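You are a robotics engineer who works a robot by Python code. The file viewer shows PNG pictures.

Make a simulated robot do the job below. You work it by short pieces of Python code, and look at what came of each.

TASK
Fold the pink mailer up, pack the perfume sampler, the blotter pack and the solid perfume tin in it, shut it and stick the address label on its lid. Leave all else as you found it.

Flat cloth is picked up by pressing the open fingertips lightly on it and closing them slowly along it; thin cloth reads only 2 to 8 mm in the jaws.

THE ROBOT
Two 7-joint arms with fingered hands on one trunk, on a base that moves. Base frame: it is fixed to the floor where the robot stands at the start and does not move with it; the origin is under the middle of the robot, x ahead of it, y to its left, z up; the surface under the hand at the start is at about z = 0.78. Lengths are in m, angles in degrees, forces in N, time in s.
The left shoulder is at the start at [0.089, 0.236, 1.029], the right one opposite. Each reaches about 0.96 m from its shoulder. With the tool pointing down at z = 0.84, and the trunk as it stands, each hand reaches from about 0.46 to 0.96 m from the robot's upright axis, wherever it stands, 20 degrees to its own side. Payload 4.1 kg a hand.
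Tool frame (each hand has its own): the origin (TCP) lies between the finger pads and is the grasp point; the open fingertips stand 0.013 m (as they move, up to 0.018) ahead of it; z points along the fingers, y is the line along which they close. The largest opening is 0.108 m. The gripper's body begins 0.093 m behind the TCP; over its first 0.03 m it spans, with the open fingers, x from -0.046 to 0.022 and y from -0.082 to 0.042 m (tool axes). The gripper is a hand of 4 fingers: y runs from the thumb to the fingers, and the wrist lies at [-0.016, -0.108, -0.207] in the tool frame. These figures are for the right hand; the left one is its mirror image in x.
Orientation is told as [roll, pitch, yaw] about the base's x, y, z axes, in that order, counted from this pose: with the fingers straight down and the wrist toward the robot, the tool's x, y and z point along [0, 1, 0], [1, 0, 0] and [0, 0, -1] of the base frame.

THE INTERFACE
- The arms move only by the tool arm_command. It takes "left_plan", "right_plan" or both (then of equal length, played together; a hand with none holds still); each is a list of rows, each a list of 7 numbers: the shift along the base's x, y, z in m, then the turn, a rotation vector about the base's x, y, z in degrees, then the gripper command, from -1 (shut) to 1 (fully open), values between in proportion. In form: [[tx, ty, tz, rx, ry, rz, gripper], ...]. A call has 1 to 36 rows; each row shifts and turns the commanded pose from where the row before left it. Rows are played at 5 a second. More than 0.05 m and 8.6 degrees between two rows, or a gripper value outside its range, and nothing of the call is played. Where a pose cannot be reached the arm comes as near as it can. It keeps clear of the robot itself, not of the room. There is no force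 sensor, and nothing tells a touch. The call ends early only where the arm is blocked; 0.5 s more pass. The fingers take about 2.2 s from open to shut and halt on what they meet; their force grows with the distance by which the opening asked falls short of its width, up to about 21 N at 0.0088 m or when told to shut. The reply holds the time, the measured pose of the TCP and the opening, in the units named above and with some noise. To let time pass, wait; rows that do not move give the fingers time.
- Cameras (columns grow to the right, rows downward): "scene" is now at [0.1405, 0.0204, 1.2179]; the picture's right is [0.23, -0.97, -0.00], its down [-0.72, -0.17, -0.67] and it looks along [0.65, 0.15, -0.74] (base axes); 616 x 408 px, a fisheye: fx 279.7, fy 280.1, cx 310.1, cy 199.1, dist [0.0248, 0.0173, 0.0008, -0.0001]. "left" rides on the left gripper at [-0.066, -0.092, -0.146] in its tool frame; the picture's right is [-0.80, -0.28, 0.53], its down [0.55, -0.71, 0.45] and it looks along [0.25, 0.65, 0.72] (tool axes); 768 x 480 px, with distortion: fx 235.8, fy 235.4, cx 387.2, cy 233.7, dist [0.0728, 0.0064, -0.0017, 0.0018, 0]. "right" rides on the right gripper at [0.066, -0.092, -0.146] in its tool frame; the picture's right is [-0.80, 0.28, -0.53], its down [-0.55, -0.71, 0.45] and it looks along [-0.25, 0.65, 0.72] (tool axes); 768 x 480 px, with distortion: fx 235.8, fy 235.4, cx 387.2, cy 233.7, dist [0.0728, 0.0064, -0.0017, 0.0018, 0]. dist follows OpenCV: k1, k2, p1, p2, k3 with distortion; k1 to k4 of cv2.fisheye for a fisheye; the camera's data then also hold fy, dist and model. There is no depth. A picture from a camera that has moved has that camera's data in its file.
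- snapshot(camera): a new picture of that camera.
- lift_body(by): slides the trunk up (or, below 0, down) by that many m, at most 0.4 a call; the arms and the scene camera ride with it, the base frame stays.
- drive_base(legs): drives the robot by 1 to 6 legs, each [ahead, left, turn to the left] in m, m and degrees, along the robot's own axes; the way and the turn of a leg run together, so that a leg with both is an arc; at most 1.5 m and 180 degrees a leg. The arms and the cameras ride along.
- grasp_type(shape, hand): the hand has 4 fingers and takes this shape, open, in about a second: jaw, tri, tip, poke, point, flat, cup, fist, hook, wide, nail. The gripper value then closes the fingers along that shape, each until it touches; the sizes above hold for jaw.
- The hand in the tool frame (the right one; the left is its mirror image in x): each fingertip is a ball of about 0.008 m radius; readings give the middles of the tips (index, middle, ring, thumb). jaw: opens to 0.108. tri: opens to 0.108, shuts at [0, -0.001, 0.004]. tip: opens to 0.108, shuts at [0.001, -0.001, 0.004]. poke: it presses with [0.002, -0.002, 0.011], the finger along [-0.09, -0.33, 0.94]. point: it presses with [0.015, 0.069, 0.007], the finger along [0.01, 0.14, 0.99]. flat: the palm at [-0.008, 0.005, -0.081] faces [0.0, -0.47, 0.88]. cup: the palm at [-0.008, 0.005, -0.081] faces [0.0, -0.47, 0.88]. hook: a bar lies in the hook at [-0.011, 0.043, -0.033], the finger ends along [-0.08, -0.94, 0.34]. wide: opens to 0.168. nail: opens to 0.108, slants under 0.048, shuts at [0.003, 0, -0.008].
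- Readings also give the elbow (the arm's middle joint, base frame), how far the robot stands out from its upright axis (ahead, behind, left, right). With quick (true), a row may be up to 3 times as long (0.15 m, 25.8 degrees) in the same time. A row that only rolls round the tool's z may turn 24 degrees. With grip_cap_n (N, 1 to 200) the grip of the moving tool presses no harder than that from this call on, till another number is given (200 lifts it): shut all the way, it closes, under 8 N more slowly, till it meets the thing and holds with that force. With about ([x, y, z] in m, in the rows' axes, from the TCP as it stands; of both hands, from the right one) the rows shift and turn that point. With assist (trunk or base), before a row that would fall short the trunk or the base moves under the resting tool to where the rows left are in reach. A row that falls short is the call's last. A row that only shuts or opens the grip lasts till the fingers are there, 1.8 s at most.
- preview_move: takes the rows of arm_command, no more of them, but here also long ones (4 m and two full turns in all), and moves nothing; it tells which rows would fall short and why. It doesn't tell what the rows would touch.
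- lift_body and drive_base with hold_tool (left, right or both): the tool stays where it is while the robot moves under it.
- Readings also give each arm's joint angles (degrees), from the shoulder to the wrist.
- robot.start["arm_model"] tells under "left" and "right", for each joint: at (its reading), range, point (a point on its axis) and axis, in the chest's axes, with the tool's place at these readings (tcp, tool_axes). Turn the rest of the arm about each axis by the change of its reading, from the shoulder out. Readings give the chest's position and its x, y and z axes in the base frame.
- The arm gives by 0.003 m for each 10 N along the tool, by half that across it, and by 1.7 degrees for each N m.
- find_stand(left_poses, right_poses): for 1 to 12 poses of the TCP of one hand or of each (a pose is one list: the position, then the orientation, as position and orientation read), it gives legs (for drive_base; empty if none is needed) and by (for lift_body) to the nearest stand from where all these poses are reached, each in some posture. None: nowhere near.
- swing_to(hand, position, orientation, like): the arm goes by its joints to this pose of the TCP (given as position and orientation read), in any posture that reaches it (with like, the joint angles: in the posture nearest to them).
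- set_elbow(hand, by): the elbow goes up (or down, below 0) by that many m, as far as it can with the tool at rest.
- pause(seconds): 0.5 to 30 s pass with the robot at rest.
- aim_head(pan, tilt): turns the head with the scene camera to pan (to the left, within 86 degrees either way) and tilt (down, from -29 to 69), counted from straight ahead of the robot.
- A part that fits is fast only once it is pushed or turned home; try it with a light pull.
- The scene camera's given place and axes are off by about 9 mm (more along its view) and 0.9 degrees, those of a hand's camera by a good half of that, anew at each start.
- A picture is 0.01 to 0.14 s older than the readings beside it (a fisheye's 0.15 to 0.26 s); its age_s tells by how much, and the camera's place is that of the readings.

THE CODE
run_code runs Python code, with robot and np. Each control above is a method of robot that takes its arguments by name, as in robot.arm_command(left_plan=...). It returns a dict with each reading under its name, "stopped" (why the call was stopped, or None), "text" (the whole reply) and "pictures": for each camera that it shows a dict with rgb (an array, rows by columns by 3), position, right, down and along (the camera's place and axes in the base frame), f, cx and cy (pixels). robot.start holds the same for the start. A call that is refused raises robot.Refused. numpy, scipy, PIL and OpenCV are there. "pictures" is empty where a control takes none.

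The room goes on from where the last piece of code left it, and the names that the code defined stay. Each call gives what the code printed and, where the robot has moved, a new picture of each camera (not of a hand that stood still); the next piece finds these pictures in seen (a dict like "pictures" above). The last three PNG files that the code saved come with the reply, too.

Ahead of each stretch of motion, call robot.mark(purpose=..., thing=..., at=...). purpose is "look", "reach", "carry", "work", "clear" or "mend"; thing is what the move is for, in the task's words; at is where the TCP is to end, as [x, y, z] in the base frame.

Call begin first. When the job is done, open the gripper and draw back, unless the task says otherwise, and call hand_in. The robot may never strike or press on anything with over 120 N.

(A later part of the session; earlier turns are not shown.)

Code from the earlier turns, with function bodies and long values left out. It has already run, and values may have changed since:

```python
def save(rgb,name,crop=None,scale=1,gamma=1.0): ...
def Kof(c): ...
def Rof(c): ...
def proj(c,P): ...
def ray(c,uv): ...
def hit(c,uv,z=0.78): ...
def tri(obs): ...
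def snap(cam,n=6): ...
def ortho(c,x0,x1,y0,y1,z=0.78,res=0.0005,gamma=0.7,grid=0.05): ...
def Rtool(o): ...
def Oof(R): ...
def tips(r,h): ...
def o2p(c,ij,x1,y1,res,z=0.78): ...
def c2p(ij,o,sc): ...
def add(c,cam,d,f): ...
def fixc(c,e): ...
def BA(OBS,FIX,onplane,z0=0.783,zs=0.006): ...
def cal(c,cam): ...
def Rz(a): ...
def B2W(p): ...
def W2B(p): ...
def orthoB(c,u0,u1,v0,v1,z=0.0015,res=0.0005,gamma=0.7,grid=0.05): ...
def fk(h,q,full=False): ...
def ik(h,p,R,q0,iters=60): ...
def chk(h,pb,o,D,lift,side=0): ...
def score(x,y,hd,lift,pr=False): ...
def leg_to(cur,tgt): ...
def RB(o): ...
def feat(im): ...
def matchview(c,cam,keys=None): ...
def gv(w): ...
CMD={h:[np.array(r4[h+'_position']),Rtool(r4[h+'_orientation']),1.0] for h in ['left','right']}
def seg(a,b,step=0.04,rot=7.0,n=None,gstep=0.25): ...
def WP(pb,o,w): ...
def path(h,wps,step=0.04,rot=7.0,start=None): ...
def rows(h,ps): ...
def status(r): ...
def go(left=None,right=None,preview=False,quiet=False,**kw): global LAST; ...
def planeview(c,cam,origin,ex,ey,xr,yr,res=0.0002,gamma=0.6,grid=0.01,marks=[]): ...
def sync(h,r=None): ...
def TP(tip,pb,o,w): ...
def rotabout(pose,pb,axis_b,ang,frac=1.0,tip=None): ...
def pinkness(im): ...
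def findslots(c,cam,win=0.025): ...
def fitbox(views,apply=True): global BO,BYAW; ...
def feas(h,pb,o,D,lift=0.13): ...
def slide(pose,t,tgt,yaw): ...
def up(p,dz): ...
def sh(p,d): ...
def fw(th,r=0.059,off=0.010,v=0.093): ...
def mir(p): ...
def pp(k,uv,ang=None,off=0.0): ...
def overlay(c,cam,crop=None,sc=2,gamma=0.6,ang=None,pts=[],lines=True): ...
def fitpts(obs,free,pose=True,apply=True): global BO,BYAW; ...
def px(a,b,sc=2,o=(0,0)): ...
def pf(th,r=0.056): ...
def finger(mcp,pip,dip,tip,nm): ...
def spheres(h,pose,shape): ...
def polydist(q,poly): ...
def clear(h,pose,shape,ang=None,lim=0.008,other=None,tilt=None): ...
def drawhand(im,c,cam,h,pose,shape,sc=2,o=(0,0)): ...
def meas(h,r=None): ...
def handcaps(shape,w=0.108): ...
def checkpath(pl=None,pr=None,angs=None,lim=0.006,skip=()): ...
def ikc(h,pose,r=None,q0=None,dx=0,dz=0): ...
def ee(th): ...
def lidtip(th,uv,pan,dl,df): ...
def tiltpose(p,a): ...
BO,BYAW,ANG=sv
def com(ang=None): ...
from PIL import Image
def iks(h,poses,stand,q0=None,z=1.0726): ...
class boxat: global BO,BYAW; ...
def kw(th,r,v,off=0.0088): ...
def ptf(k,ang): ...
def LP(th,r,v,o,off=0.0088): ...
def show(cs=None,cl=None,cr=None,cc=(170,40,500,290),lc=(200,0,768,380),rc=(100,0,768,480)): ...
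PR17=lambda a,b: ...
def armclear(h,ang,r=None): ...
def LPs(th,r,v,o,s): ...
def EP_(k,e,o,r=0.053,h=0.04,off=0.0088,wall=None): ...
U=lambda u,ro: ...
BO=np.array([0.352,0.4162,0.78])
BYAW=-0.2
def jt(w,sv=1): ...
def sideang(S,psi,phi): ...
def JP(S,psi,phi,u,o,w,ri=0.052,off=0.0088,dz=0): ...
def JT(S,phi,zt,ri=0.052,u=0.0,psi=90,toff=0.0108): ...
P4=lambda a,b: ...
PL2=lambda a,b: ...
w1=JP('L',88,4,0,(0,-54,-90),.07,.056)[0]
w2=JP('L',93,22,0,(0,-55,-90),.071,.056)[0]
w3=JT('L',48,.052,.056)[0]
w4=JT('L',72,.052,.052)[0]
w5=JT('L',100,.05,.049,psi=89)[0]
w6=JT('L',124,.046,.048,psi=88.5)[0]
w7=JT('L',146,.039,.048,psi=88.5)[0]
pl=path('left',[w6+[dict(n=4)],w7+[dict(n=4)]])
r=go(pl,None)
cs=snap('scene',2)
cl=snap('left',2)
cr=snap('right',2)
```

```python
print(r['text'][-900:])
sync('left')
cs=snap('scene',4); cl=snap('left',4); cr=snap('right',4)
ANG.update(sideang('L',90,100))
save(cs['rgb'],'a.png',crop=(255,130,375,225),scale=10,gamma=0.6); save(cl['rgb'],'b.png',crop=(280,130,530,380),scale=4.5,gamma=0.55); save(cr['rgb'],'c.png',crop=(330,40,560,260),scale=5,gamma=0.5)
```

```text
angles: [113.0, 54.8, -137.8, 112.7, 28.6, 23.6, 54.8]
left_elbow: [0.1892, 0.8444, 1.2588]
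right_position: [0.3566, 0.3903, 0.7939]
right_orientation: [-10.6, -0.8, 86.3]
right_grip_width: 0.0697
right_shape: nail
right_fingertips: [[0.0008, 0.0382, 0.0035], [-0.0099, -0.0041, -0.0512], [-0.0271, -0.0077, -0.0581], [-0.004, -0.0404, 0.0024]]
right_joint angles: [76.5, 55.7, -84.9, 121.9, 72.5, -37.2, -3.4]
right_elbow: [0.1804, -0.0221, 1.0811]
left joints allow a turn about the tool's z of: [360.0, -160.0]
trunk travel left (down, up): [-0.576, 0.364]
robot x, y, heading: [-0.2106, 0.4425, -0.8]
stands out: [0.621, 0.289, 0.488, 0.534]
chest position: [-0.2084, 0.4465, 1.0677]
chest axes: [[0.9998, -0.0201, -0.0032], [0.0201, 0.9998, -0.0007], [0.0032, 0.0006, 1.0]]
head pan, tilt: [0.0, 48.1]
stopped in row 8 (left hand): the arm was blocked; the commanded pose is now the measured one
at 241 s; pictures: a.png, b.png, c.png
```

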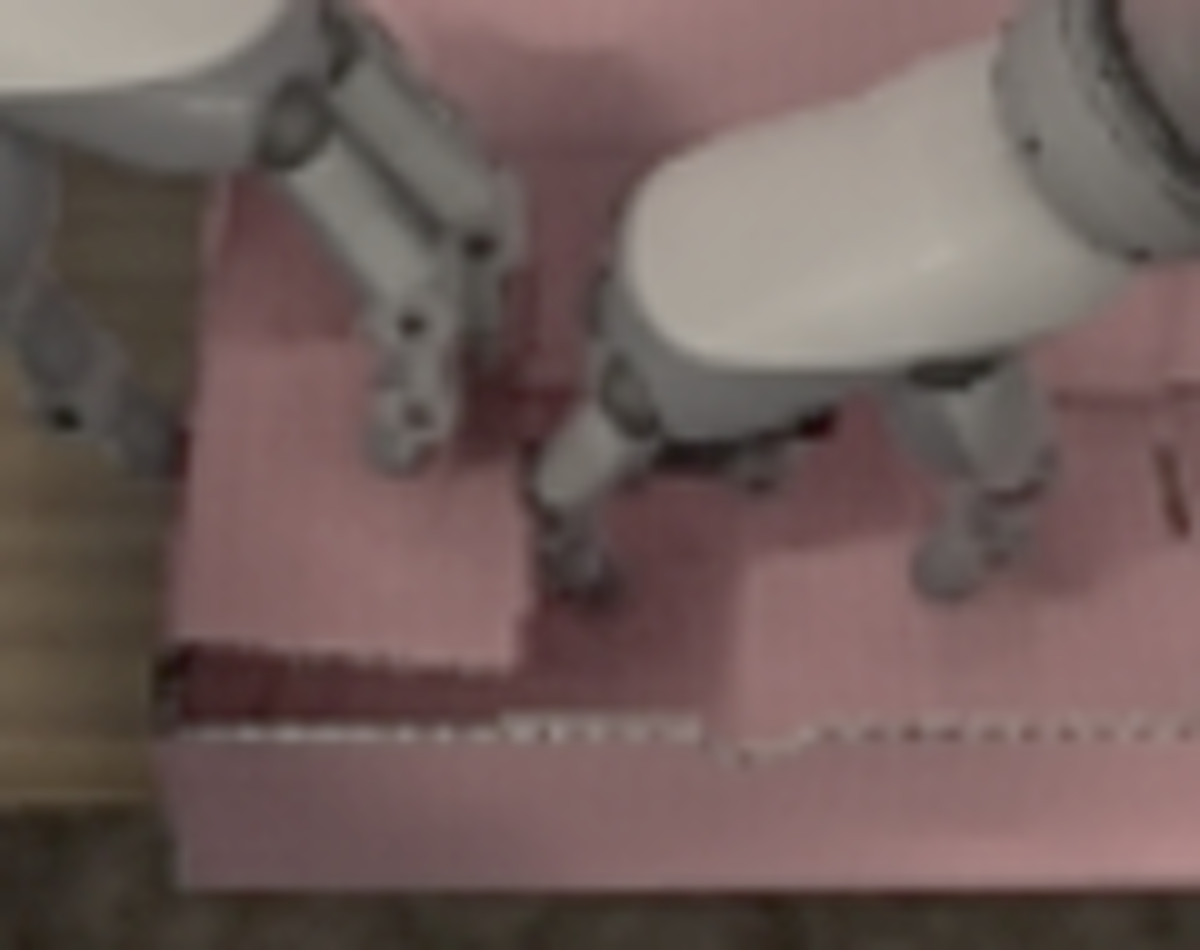

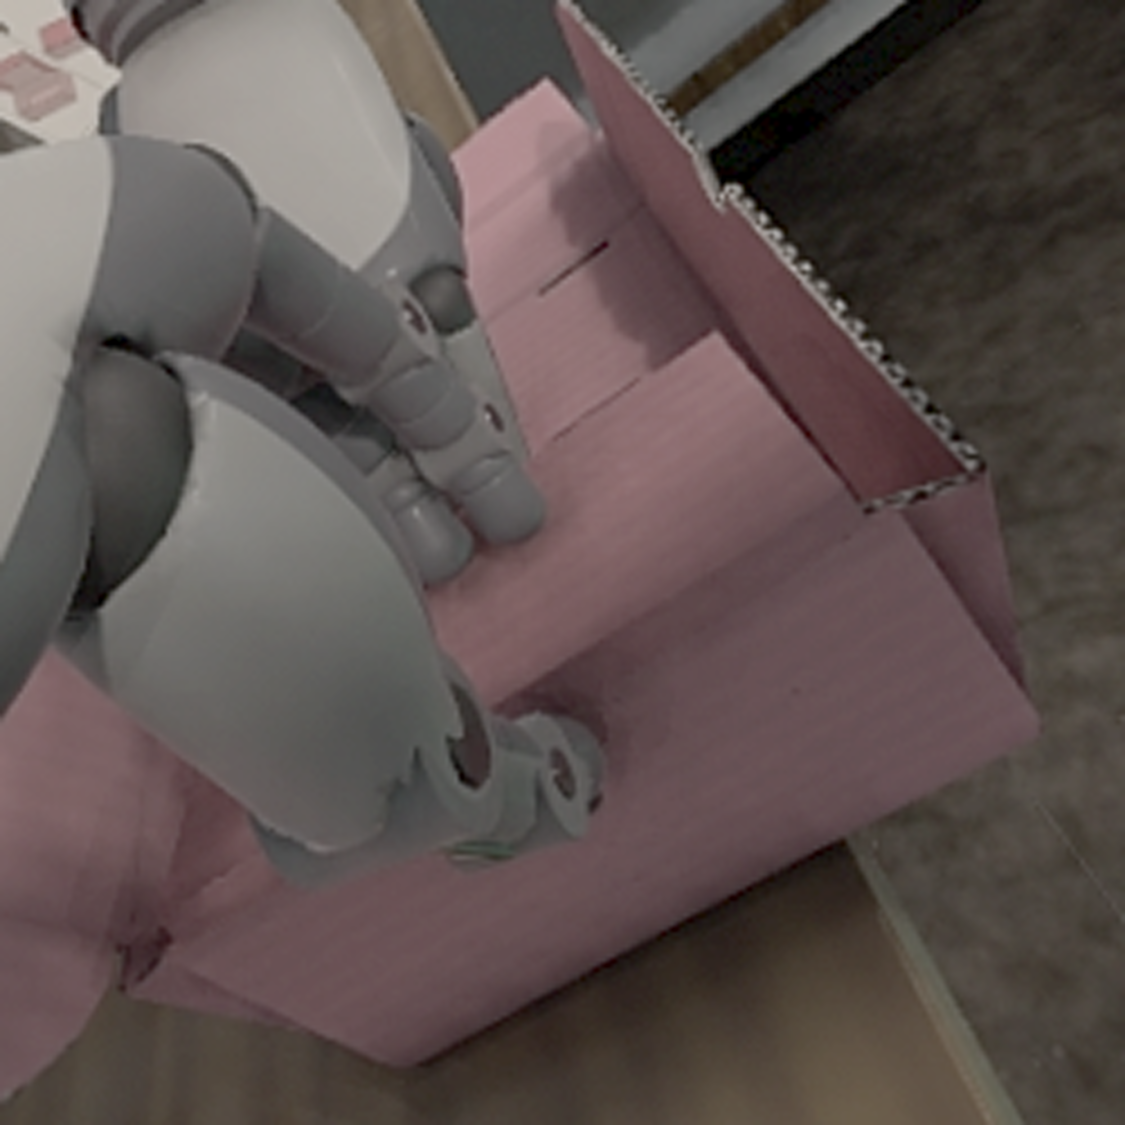

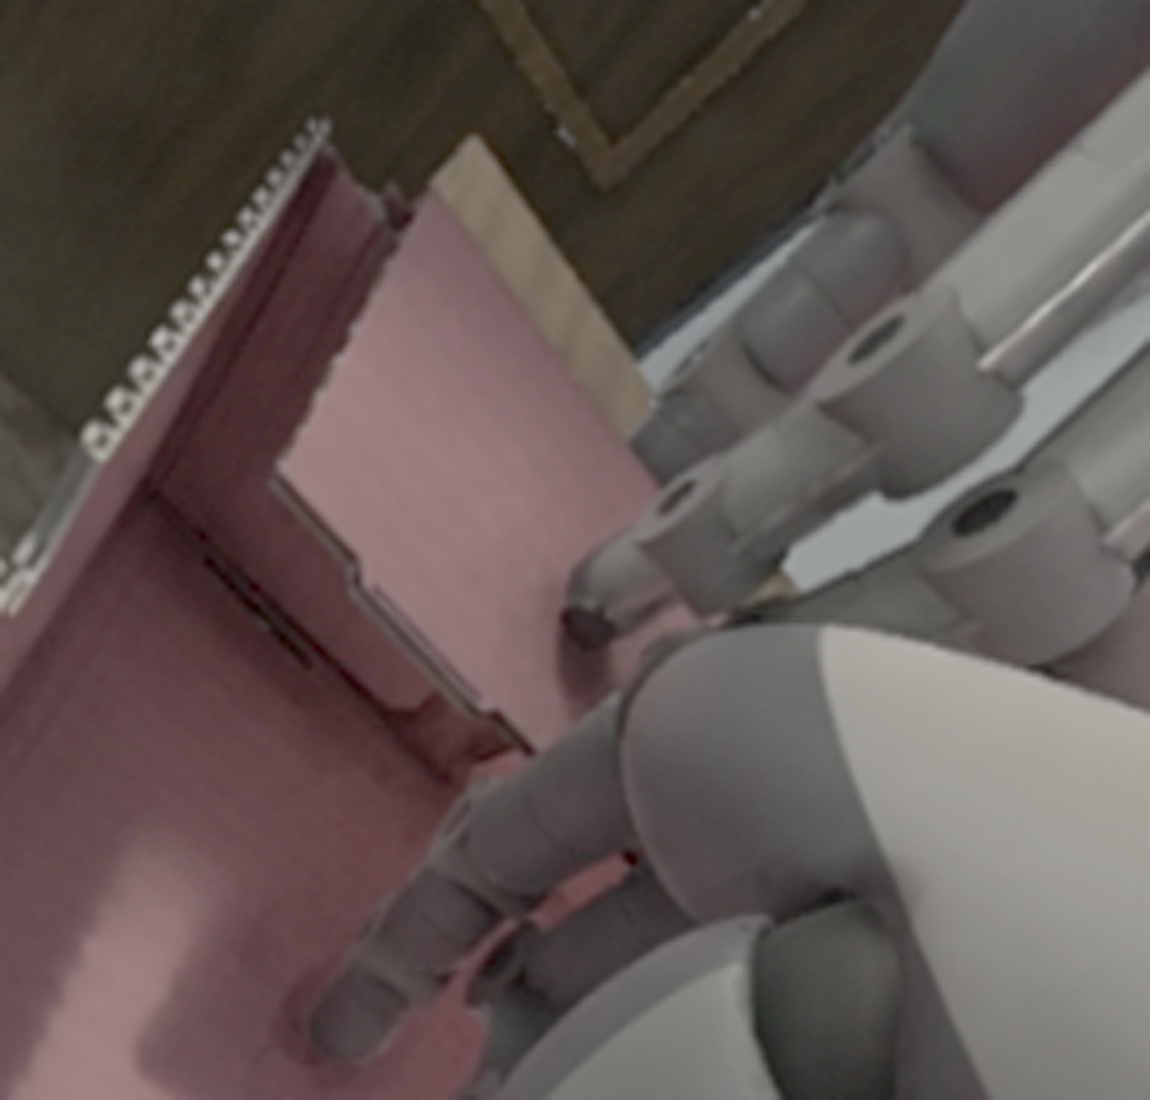

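```python
b1=JT('L',88,.056,.047,psi=86,toff=.012)[0]; b2=JT('L',66,.052,.05,psi=86,toff=.012)[0]
pl=path('left',[b1+[dict(n=3)],b2+[dict(n=3)]])
robot.mark(purpose='mend',thing='pink mailer left side wall (free the ears)',at=pl[-1][0].tolist())
r=go(pl,None); print(r['left_fingertips'],r['left_elbow'])
ANG.update(sideang('L',86,66)); ANG.update(eKL=88,eFL=88,F=80,K=82)
cs=snap('scene',3); cl=snap('left',3); cr=snap('right',3)
def show2(cs,cl,cr,cc=(215,60,425,240),lc=(250,100,600,420),rc=(330,40,560,260),ls=3,rs=4.5):
    if cs: Image.fromarray(overlay(cs,'scene',crop=cc,sc=5)).save('a.png')
    if cl: Image.fromarray(overlay(cl,'left',crop=lc,sc=ls,gamma=0.55)).save('b.png')
    if cr: Image.fromarray(overlay(cr,'right',crop=rc,sc=rs,gamma=0.5)).save('c.png')
show2(cs,cl,cr)
```

```text
left B [-0.012   0.1114  0.078 ] o [  0.5 -46.5 -90.5] err mm [-2.   0.7 -5.5] deg 1.4 w 0.0667 
    idx [-0.0218  0.0795  0.1049] th [-0.0079  0.1376  0.0466] tool [-0.0096, 0.0415, 0.0046] [0.0038, -0.0408, 0.0026] q [  82   66 -115  110   39   43   30]
right B [ 0.0044 -0.0135  0.0131] o [-10.5  -0.7  86.9] err mm [2.3 0.9 7.1] deg 0.9 w 0.0691 
    idx [0.007  0.0305 0.0103] th [ 0.007  -0.058   0.0122] tool [0.0004, 0.044, 0.0033] [-0.0049, -0.0443, 0.0013] q [ 76  56 -85 122  72 -37  -3]
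[[-0.0096, 0.0415, 0.0046], [0.0092, 0.0402, 0.0045], [0.0268, 0.0399, -0.0001], [0.0038, -0.0408, 0.0026]] [0.16, 0.9437, 1.1165]
at 242 s; pictures: scene, left, a.png, b.png, c.png
```

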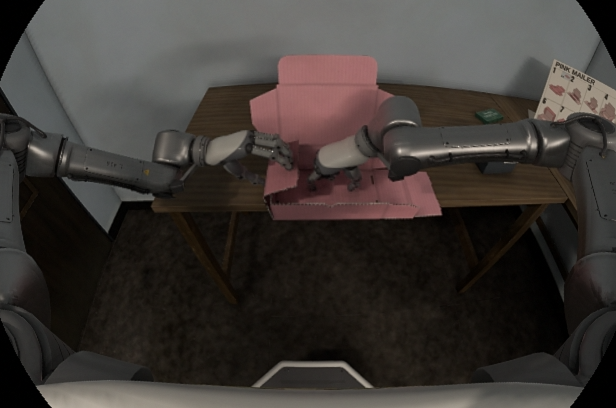

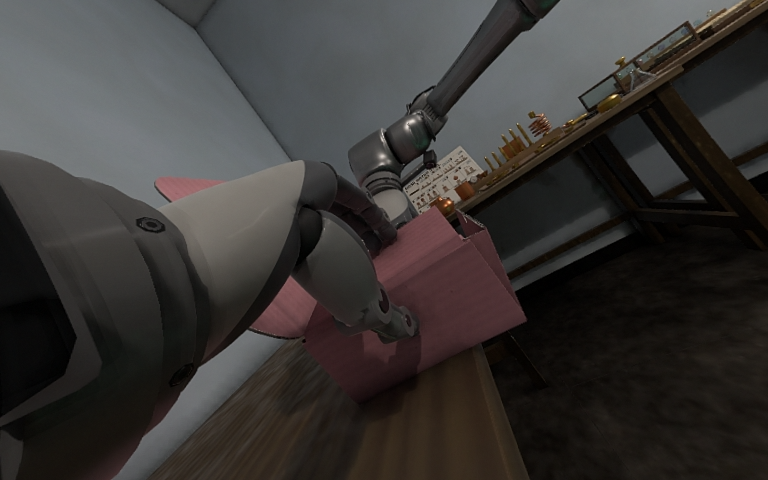

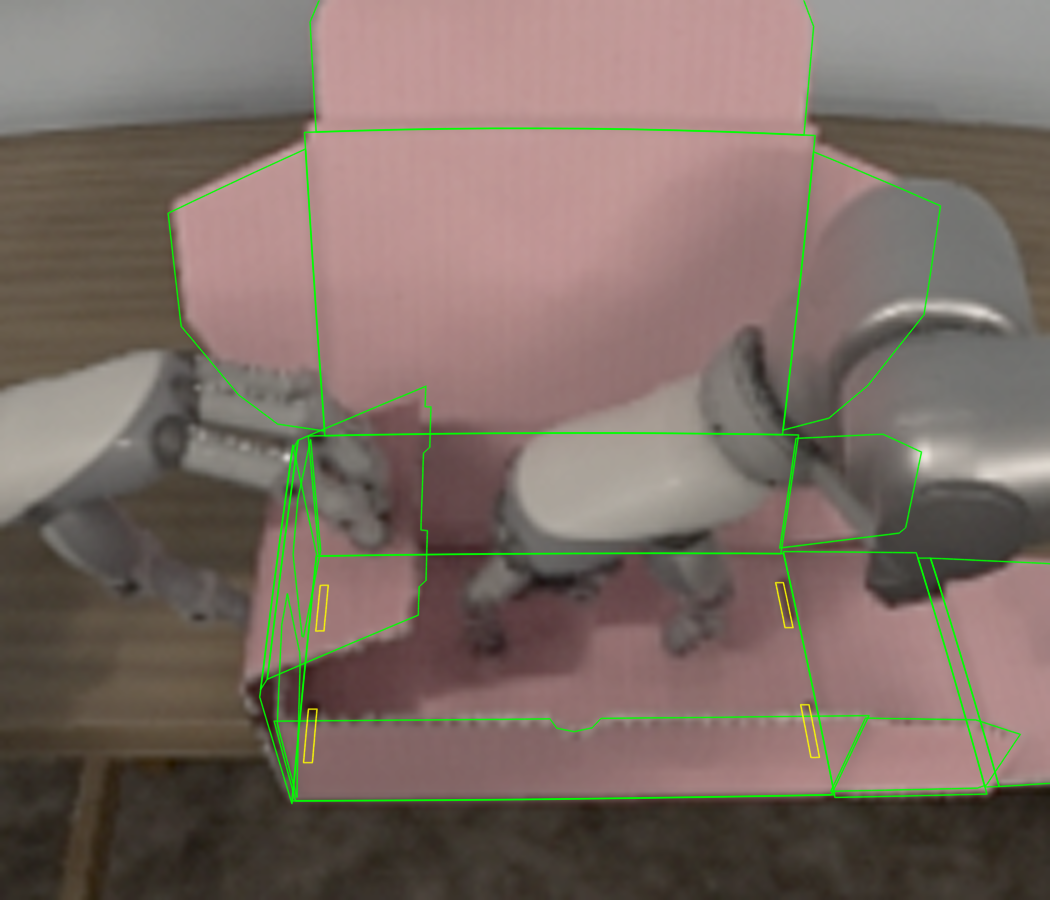

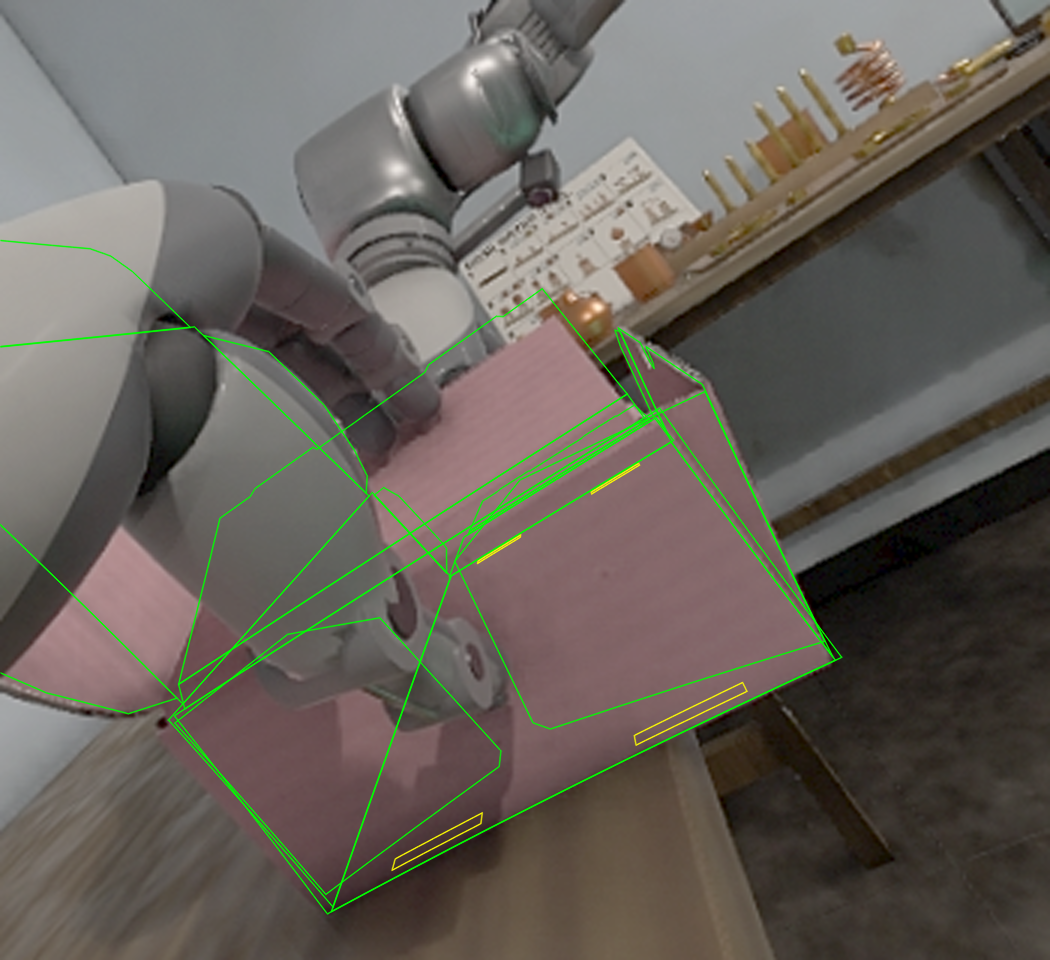

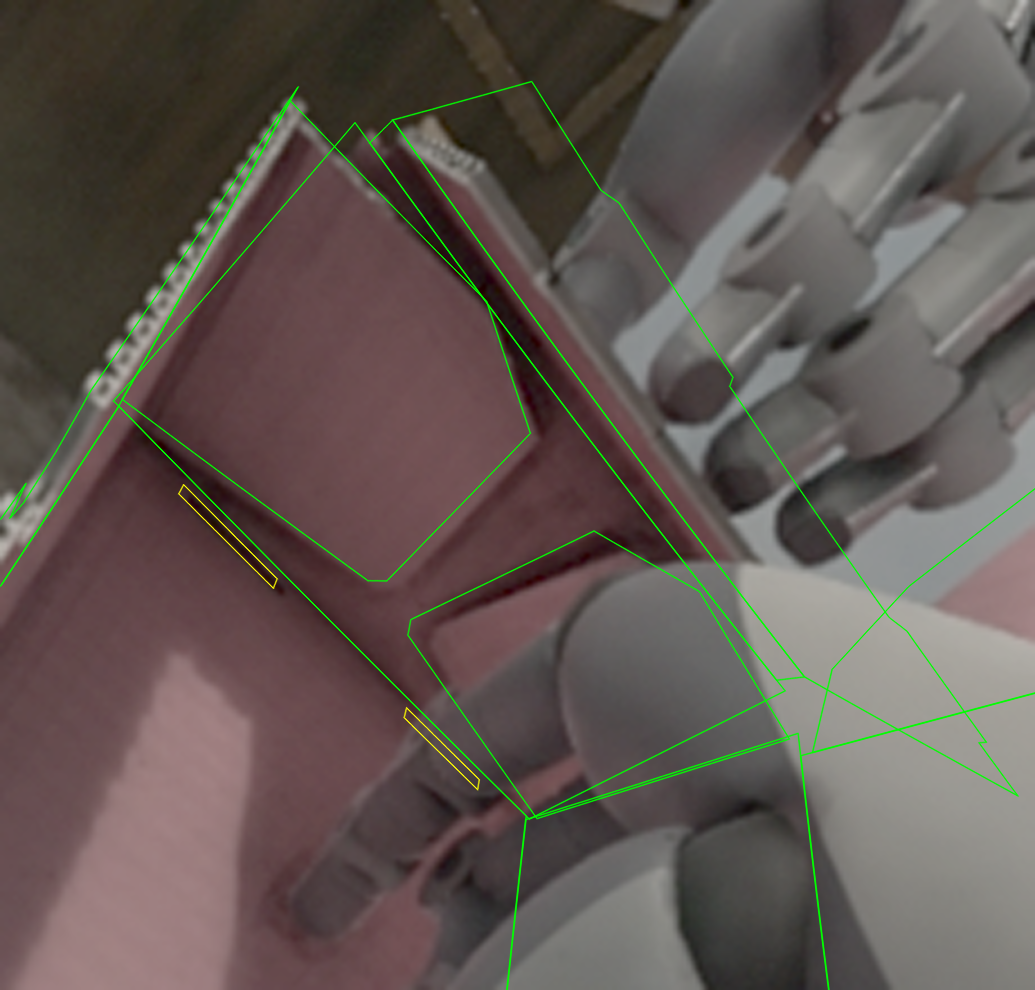

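```python
r=robot.snapshot(camera='left'); print(r['text'][:400])
P5=lambda a,b:px(a,b,5,(215,60)); PL3=lambda a,b:px(a,b,3,(250,100)); PR45=lambda a,b:px(a,b,4.5,(330,40))
save(cl['rgb'],'b.png',crop=(420,190,540,340),scale=7,gamma=0.5)
obs=[(cs,'scene','iL',(-0.071,0.2675),P5(411,632)),(cs,'scene','iL',(0.071,0.2675),P5(420,403)),(cs,'scene','iL',(-0.074,0.1985),P5(250,682)),
(cl,'left','iL',(-0.071,0.2675),PL3(556,316)),(cl,'left','oL',(-0.078,0.1195),PL3(833,657)),(cl,'left','oL',(0.078,0.1195),PL3(330,910)),(cl,'left','oL',(-0.078,0.1915),PL3(662,424)),
(cr,'right','iL',(-0.071,0.2675),PR45(478,174)),(cr,'right','eFL',(-0.13,0.1895),PR45(539,438)),(cr,'right','eKL',(0.13,0.1895),PR45(617,550)),(cr,'right','eKL',(0.08,0.186),PR45(432,640)),(cr,'right','base',(-0.04,0.114),PR45(233,541)),(cr,'right','F',(-0.1475,0.118),PR45(298,104))]
fitpts(obs,['oL','iL','eFL','eKL','K','F'])
print(BO,BYAW,W2B(cl['position']))
```

```text
taken
shift mm [ 2.6 -2. ] turn 0.4 {'oL': np.float64(79.1), 'iL': np.float64(49.0), 'eFL': np.float64(86.3), 'eKL': np.float64(89.0), 'K': np.float64(78.7), 'F': np.float64(79.9)} res [ 0.3 -0.4 -0.3 -0.2  0.1 -1.  -0.2  1.4 -1.2 -0.7 -2.1  0.5 -0.9 -1.2 -1.6 -2.  -0.9 -0.1  1.2 -0.6 -1.7  0.4 -0.2  1.6  0.6 -0.8]
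[0.3551 0.4002 0.78  ] -0.16248822487126774 [-0.0786  0.283   0.113 ]
at 242 s; pictures: b.png
```

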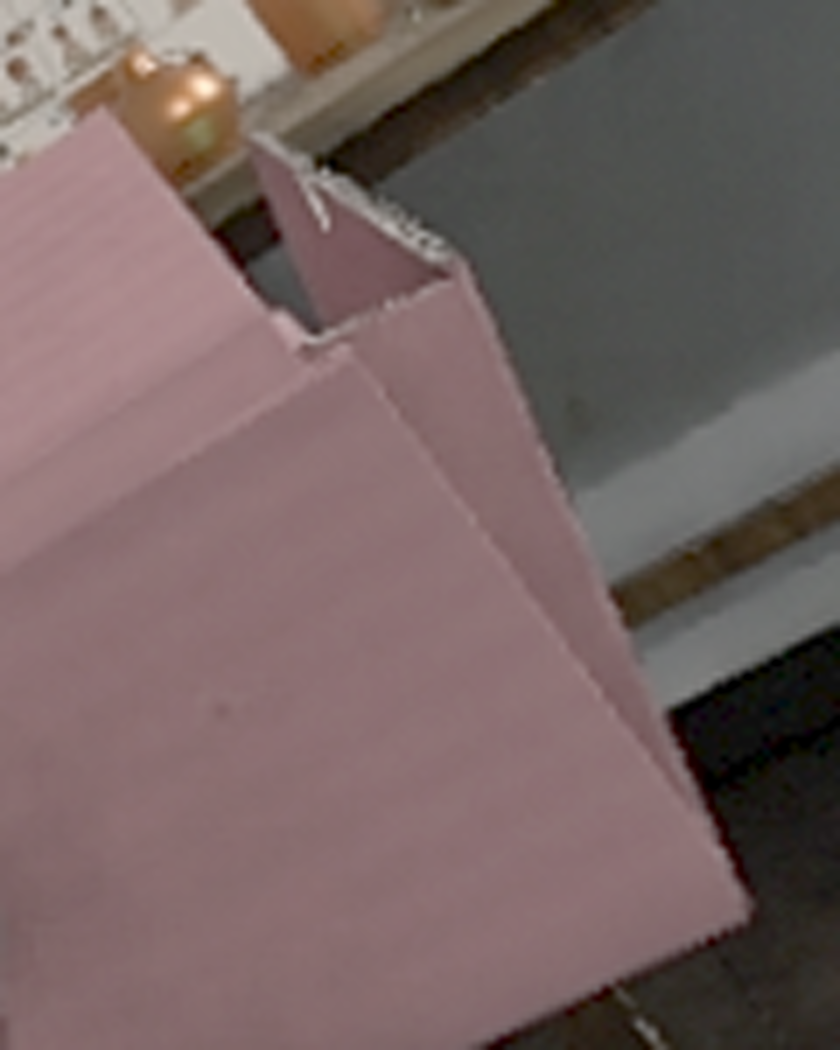

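```python
c1=JT('L',72,.052,.05,psi=88,toff=.0112)[0]; c2=JT('L',92,.052,.047,psi=88.5,toff=.0112)[0]
pl=path('left',[c1+[dict(n=3)],c2+[dict(n=3)]]); pl+=[pl[-1]]
robot.mark(purpose='work',thing='pink mailer left side wall (roll over)',at=pl[-1][0].tolist())
r=go(pl,None); print(r['left_fingertips'],r['left_elbow'])
ANG.update(sideang('L',88.5,92)); ANG.update(eKL=90,eFL=90,F=80,K=79)
cs=snap('scene',3); cl=snap('left',3); cr=snap('right',3)
show2(cs,cl,cr)
```

```text
left B [-0.0114  0.1026  0.0681] o [  0.3 -28.3 -90.1] err mm [-1.4  0.2 -4.3] deg 1.0 w 0.0494 
    idx [-0.0208  0.0741  0.0794] th [-0.0088  0.13    0.0496] tool [-0.0093, 0.0304, 0.0035] [0.0026, -0.0329, 0.0033] q [  94   63 -122  113   33   28   41]
right B [ 0.0011 -0.011   0.0142] o [-10.6  -0.8  86.6] err mm [1.7 1.4 8.2] deg 1.0 w 0.0705 
    idx [0.004  0.031  0.0103] th [ 0.0027 -0.0533  0.012 ] tool [0.0004, 0.042, 0.0045] [-0.0038, -0.0422, 0.0024] q [ 76  56 -85 122  72 -37  -3]
[[-0.0093, 0.0304, 0.0035], [0.0096, 0.0317, 0.0037], [0.026, 0.0277, -0.0002], [0.0026, -0.0329, 0.0033]] [0.1748, 0.9157, 1.1732]
at 244 s; pictures: scene, left, a.png, b.png, c.png
```

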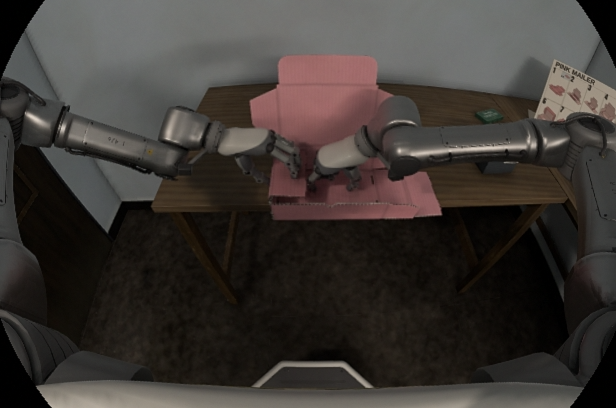

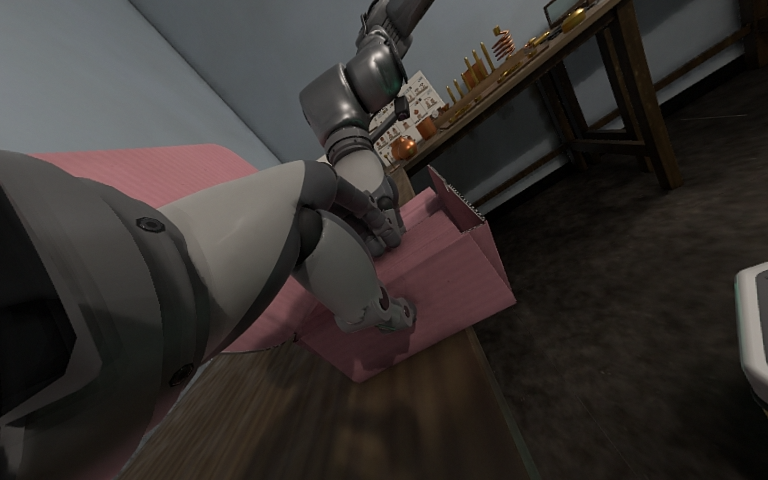

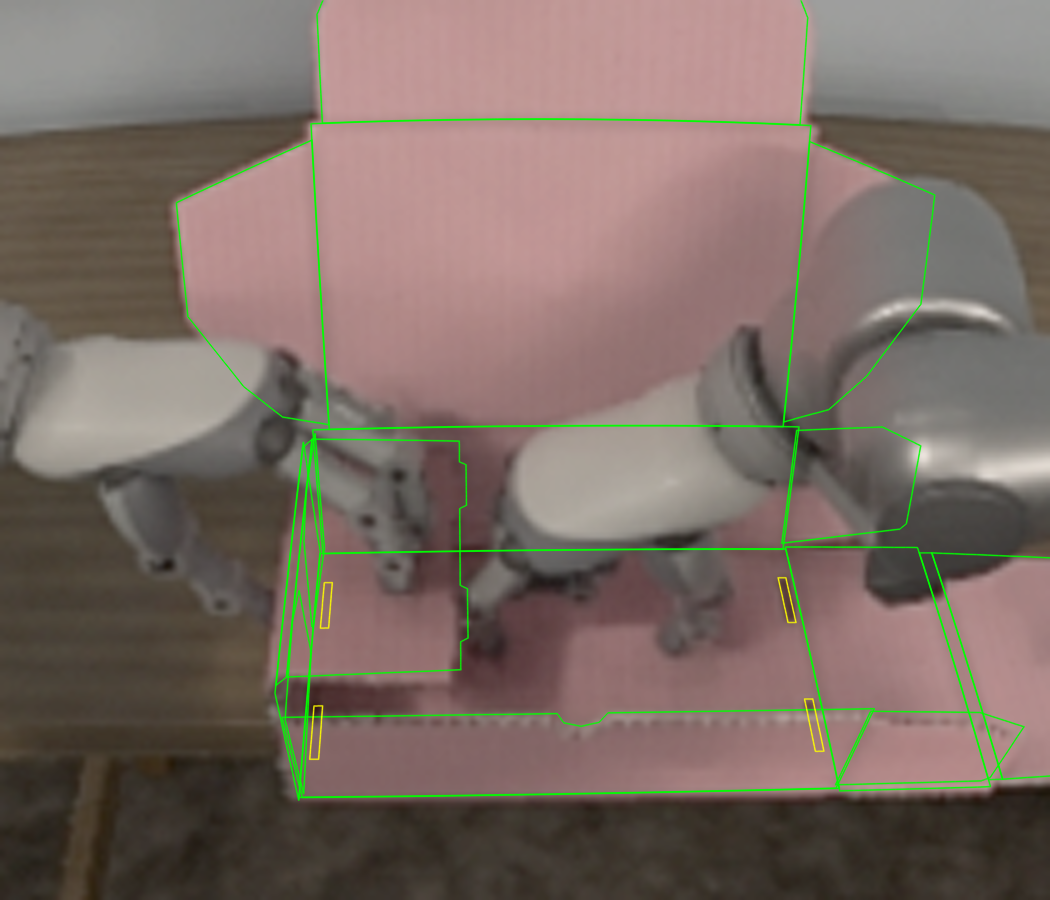

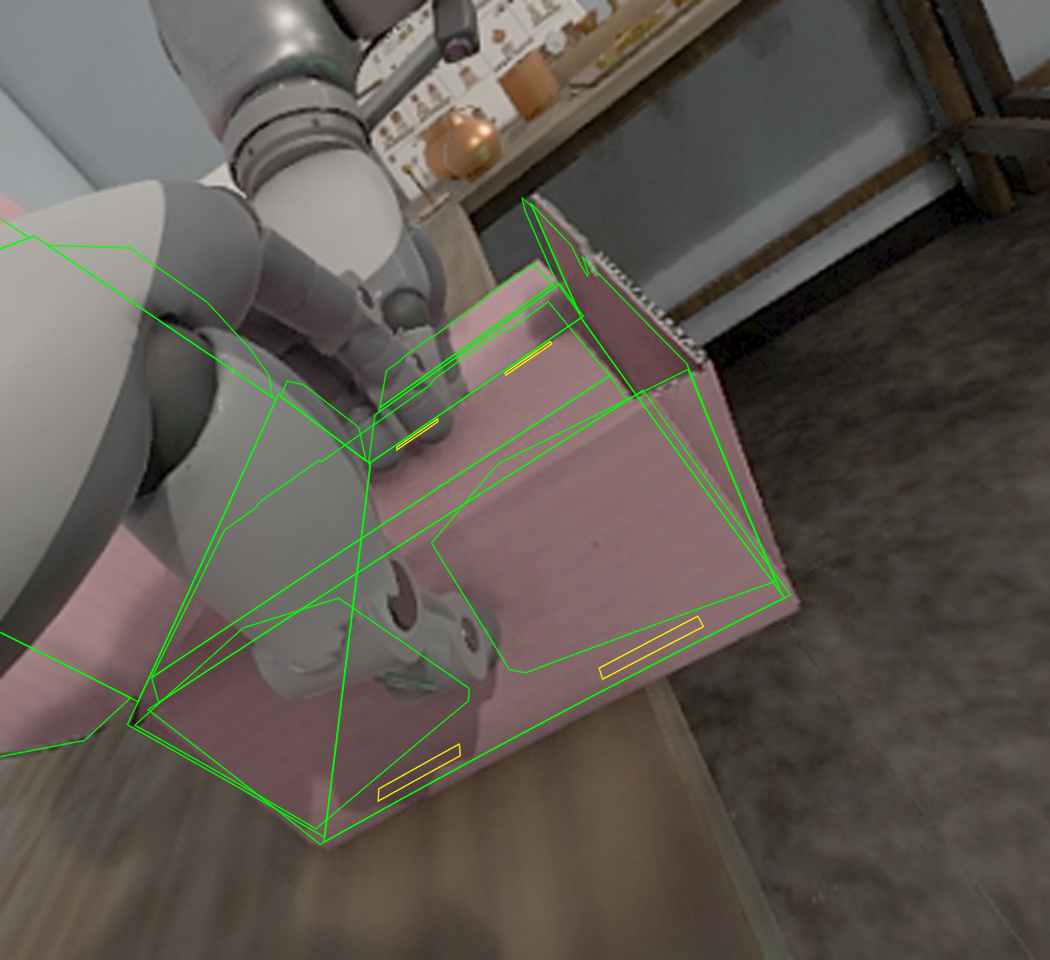

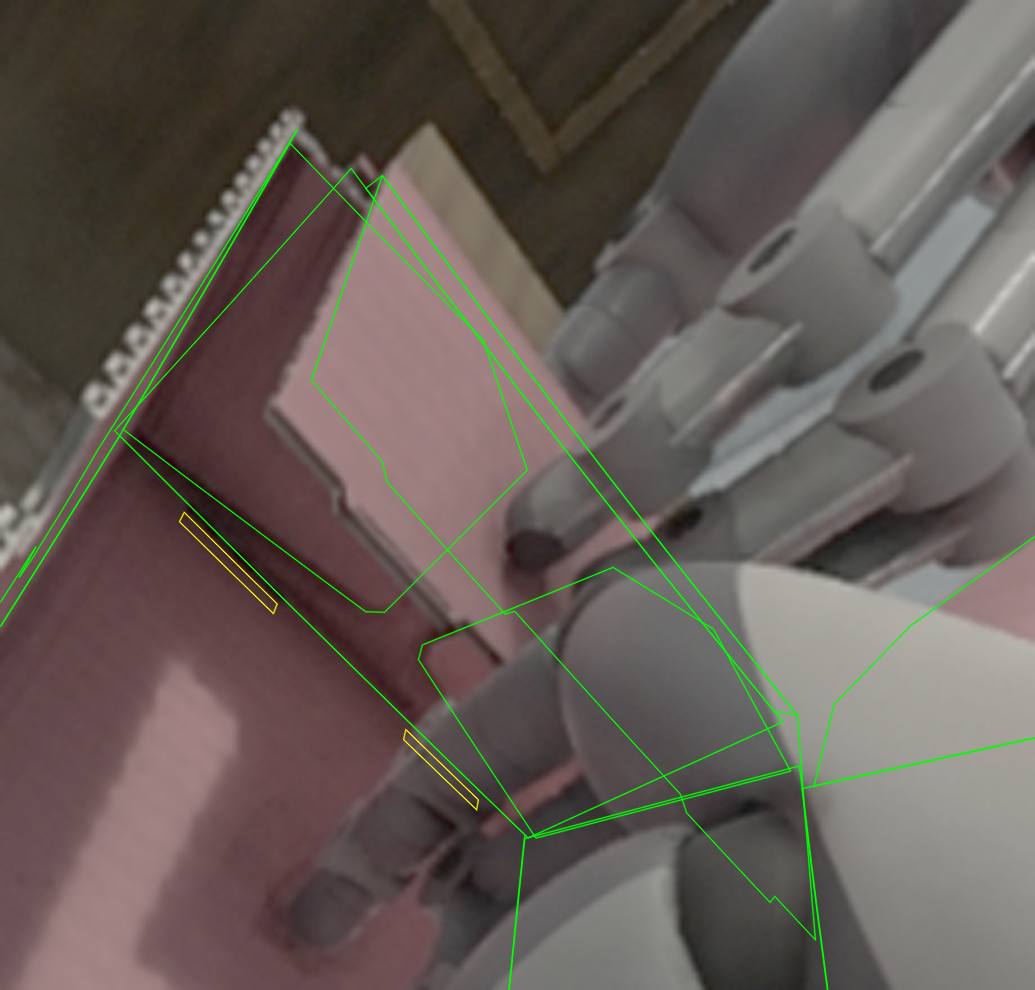

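```python
print((CMD['left'][2]+1)/2*.108, Oof(Rz(-BYAW)@CMD['left'][1]))
CMD['left'][0]=CMD['left'][0]+Rz(BYAW)@[-0.0015,0.0003,-0.0046]; CMD['left'][1]=Rtool(r['left_orientation'])
BO=BO+[-0.0012,0.0008,0]
c3=JT('L',112,.048,.046,psi=88.5,toff=.0108); c4=JT('L',130,.044,.046,psi=88.5,toff=.0108); print(c3[2:],c4[2:])
pl=path('left',[c3[0]+[dict(n=2)],c4[0]+[dict(n=3)]])
robot.mark(purpose='work',thing='pink mailer left side wall (roll over)',at=pl[-1][0].tolist())
r=go(pl,None); print(r['left_fingertips'],r['left_elbow'])
ANG.update(sideang('L',88.5,130))
cs=snap('scene',3); cl=snap('left',3); cr=snap('right',3)
show2(cs,cl,cr)
```

```text
0.05612733134577091 [ -0.     -29.3061 -90.    ]
(np.float64(0.050326435356532084), np.float64(-19.50379374925938)) (np.float64(0.04360556306763855), np.float64(-10.915386868559901))
left B [-0.0109  0.1016  0.0575] o [  0.  -11.2 -90.1] err mm [-0.9 -1.6  4.8] deg 0.3 w 0.0451 
    idx [-0.02    0.0717  0.0588] th [-0.009   0.1288  0.0492] tool [-0.009, 0.0296, 0.0045] [0.0019, -0.0283, 0.0029] q [ 109   56 -135  113   28   22   52]
right B [ 0.0019 -0.0128  0.0143] o [-10.7  -0.6  86.6] err mm [1.3 0.4 8.3] deg 0.9 w 0.07 
    idx [0.0049 0.0298 0.0121] th [ 0.0048 -0.0557  0.0124] tool [0.0, 0.0427, 0.0027] [-0.0051, -0.0427, 0.0024] q [ 76  56 -85 122  72 -37  -3]
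[[-0.009, 0.0296, 0.0045], [0.0092, 0.0322, 0.0031], [0.026, 0.0277, -0.0002], [0.0019, -0.0283, 0.0029]] [0.1917, 0.854, 1.2367]
at 246 s; pictures: scene, left, a.png, b.png, c.png
```

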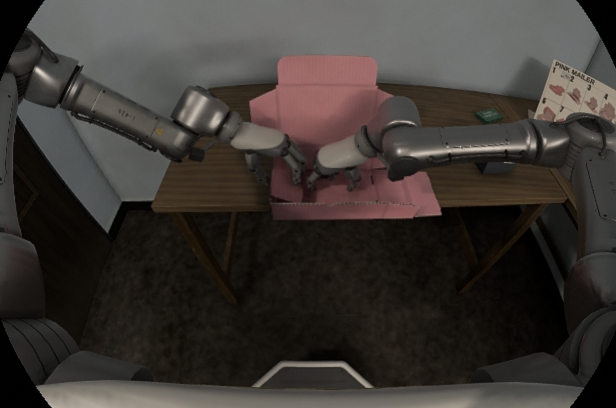

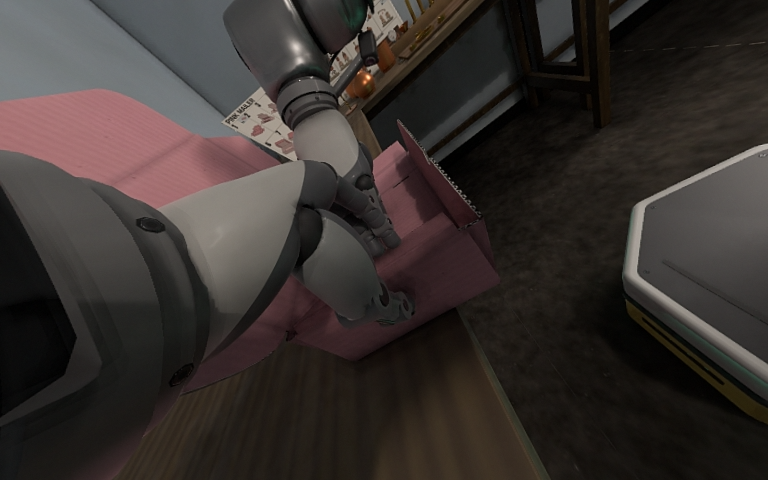

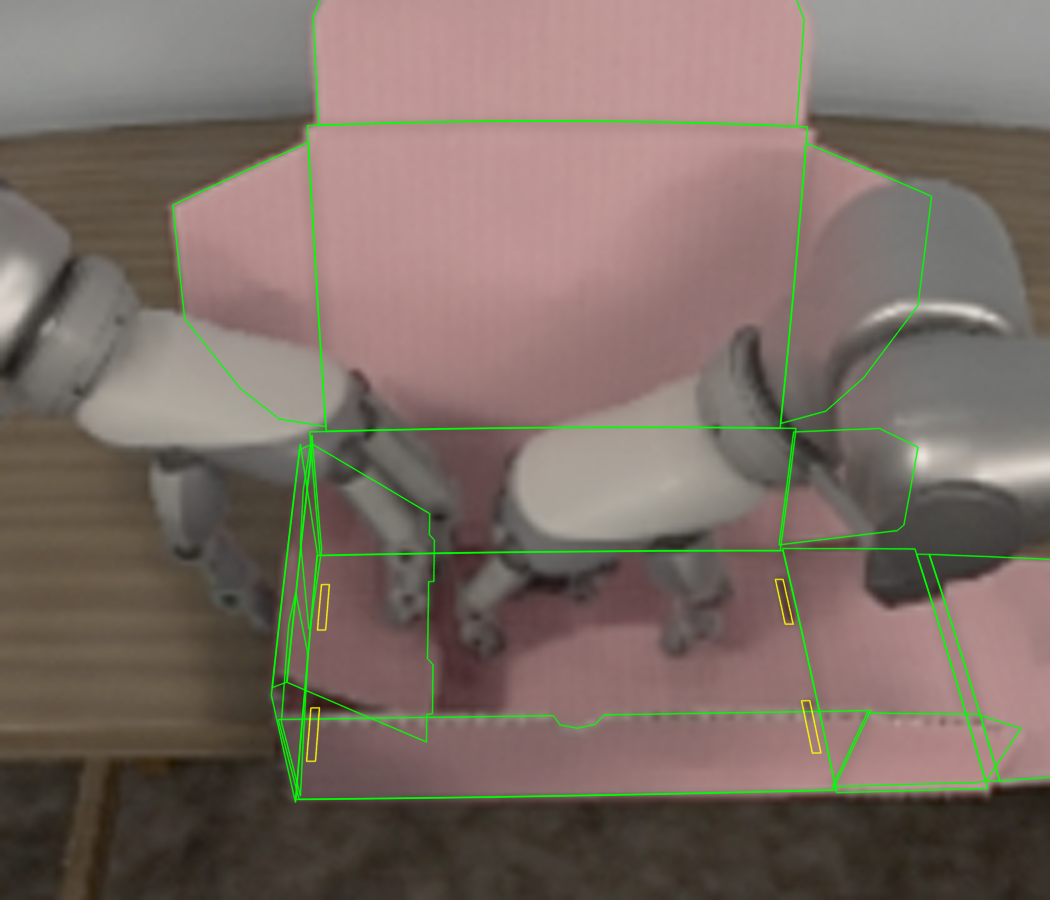

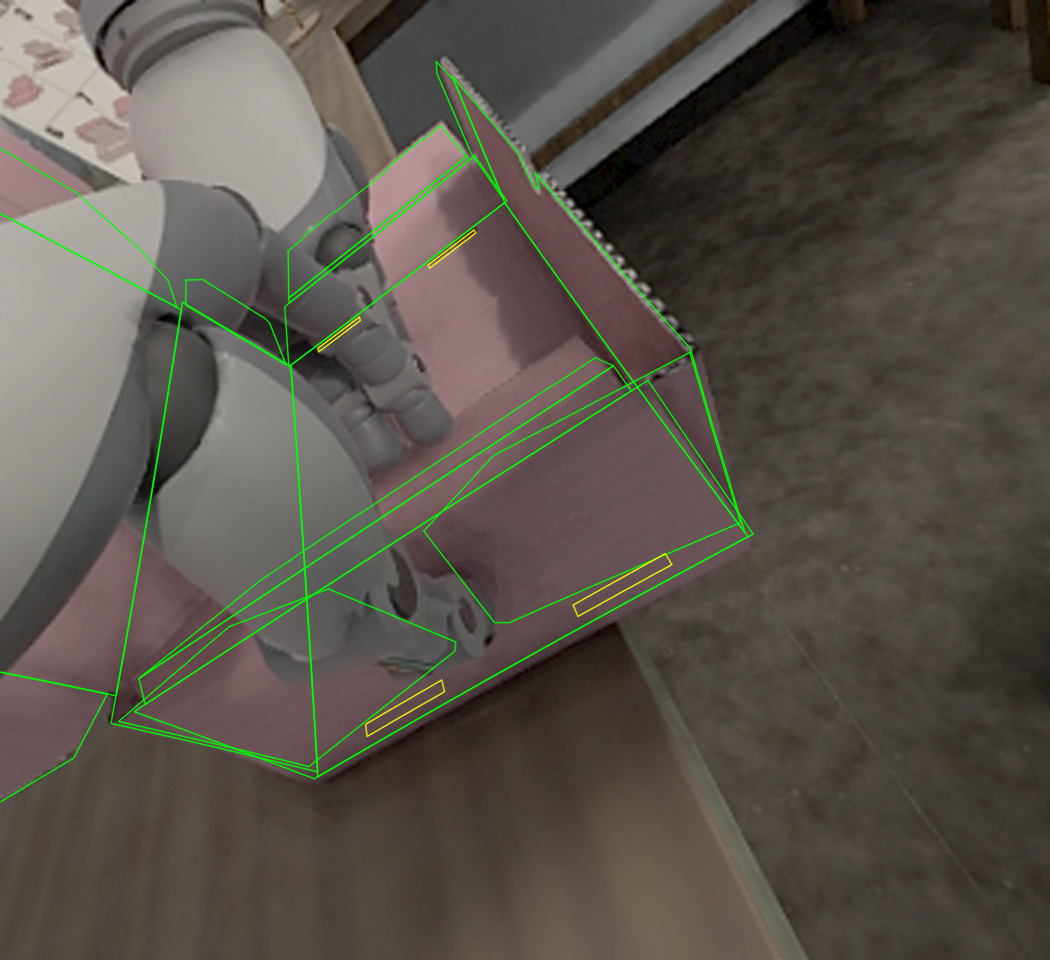

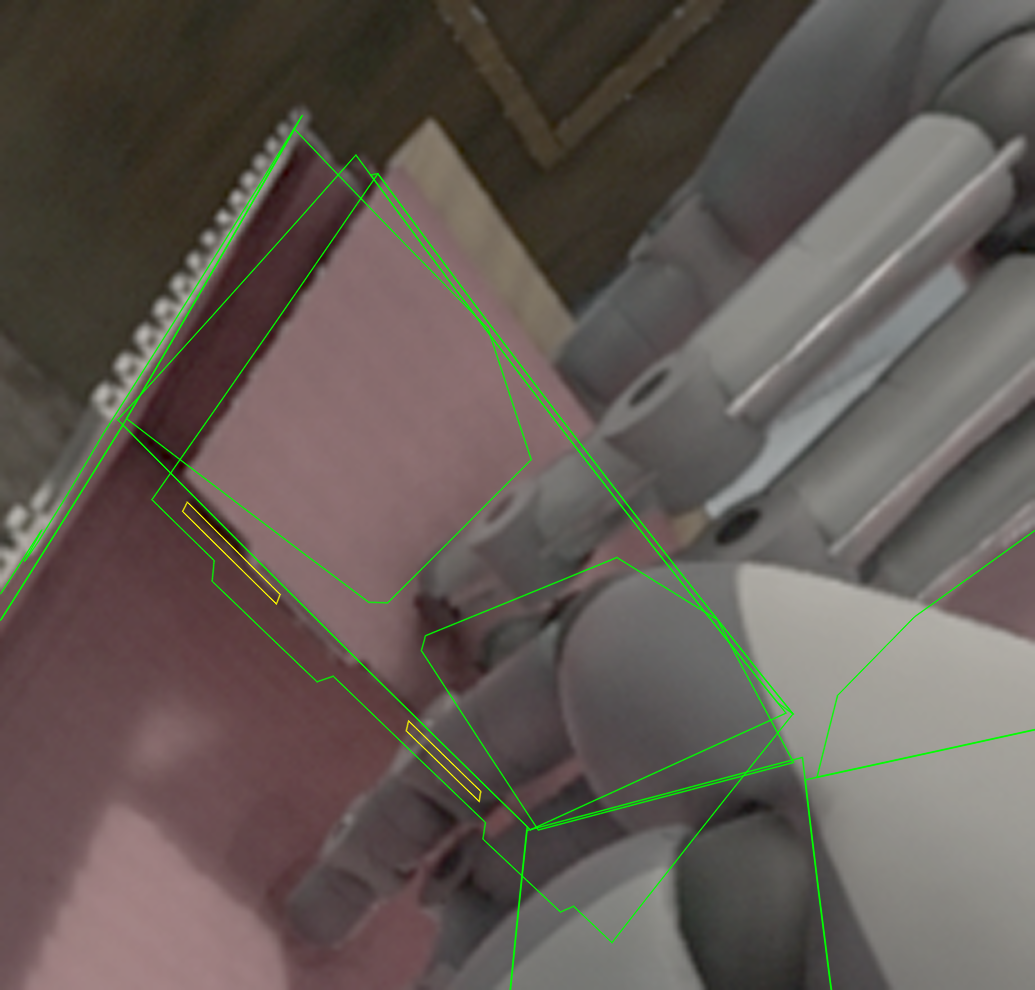

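```python
c5=JT('L',148,.035,.047,psi=88.5,toff=.0108); c6=JT('L',167,.024,.048,psi=88.5,toff=.0108); print(c5[2:],c6[2:])
pl=path('left',[up(c5[0],-0.002)+[dict(n=3)],up(c6[0],-0.002)+[dict(n=3)]])
robot.mark(purpose='work',thing='pink mailer left side wall (roll over)',at=pl[-1][0].tolist())
r=go(pl,None); print(r['left_fingertips'],r['left_elbow'])
ANG.update(sideang('L',88.5,165))
cs=snap('scene',3); cl=snap('left',3); cr=snap('right',3)
show2(cs,cl,cr)
```

```text
(np.float64(0.03503741505523481), np.float64(-7.483400507447574)) (np.float64(0.022342203252341146), np.float64(-9.920308806708078))
left B [-0.0112  0.1069  0.0486] o [  0.4 -12.6 -90.4] err mm [-1.2 -6.1 20.2] deg 2.7 w 0.0507 
    idx [-0.0211  0.0701  0.0529] th [-0.0082  0.1307  0.0412] tool [-0.0097, 0.0369, 0.0038] [0.0028, -0.0249, 0.002] q [ 106   57 -134  112   28   22   51]
right B [ 0.0004 -0.0137  0.0147] o [-10.7  -0.7  86.6] err mm [-0.2 -0.5  8.7] deg 1.0 w 0.0698 
    idx [0.0034 0.0289 0.0126] th [ 0.0015 -0.057   0.013 ] tool [0.0, 0.0427, 0.0027] [-0.0034, -0.0432, 0.0018] q [ 76  56 -85 122  72 -37  -4]
[[-0.0097, 0.0369, 0.0038], [0.0093, 0.0389, 0.0027], [0.0273, 0.0352, 0.0002], [0.0028, -0.0249, 0.002]] [0.1934, 0.864, 1.2212]
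at 249 s; pictures: scene, left, a.png, b.png, c.png
```

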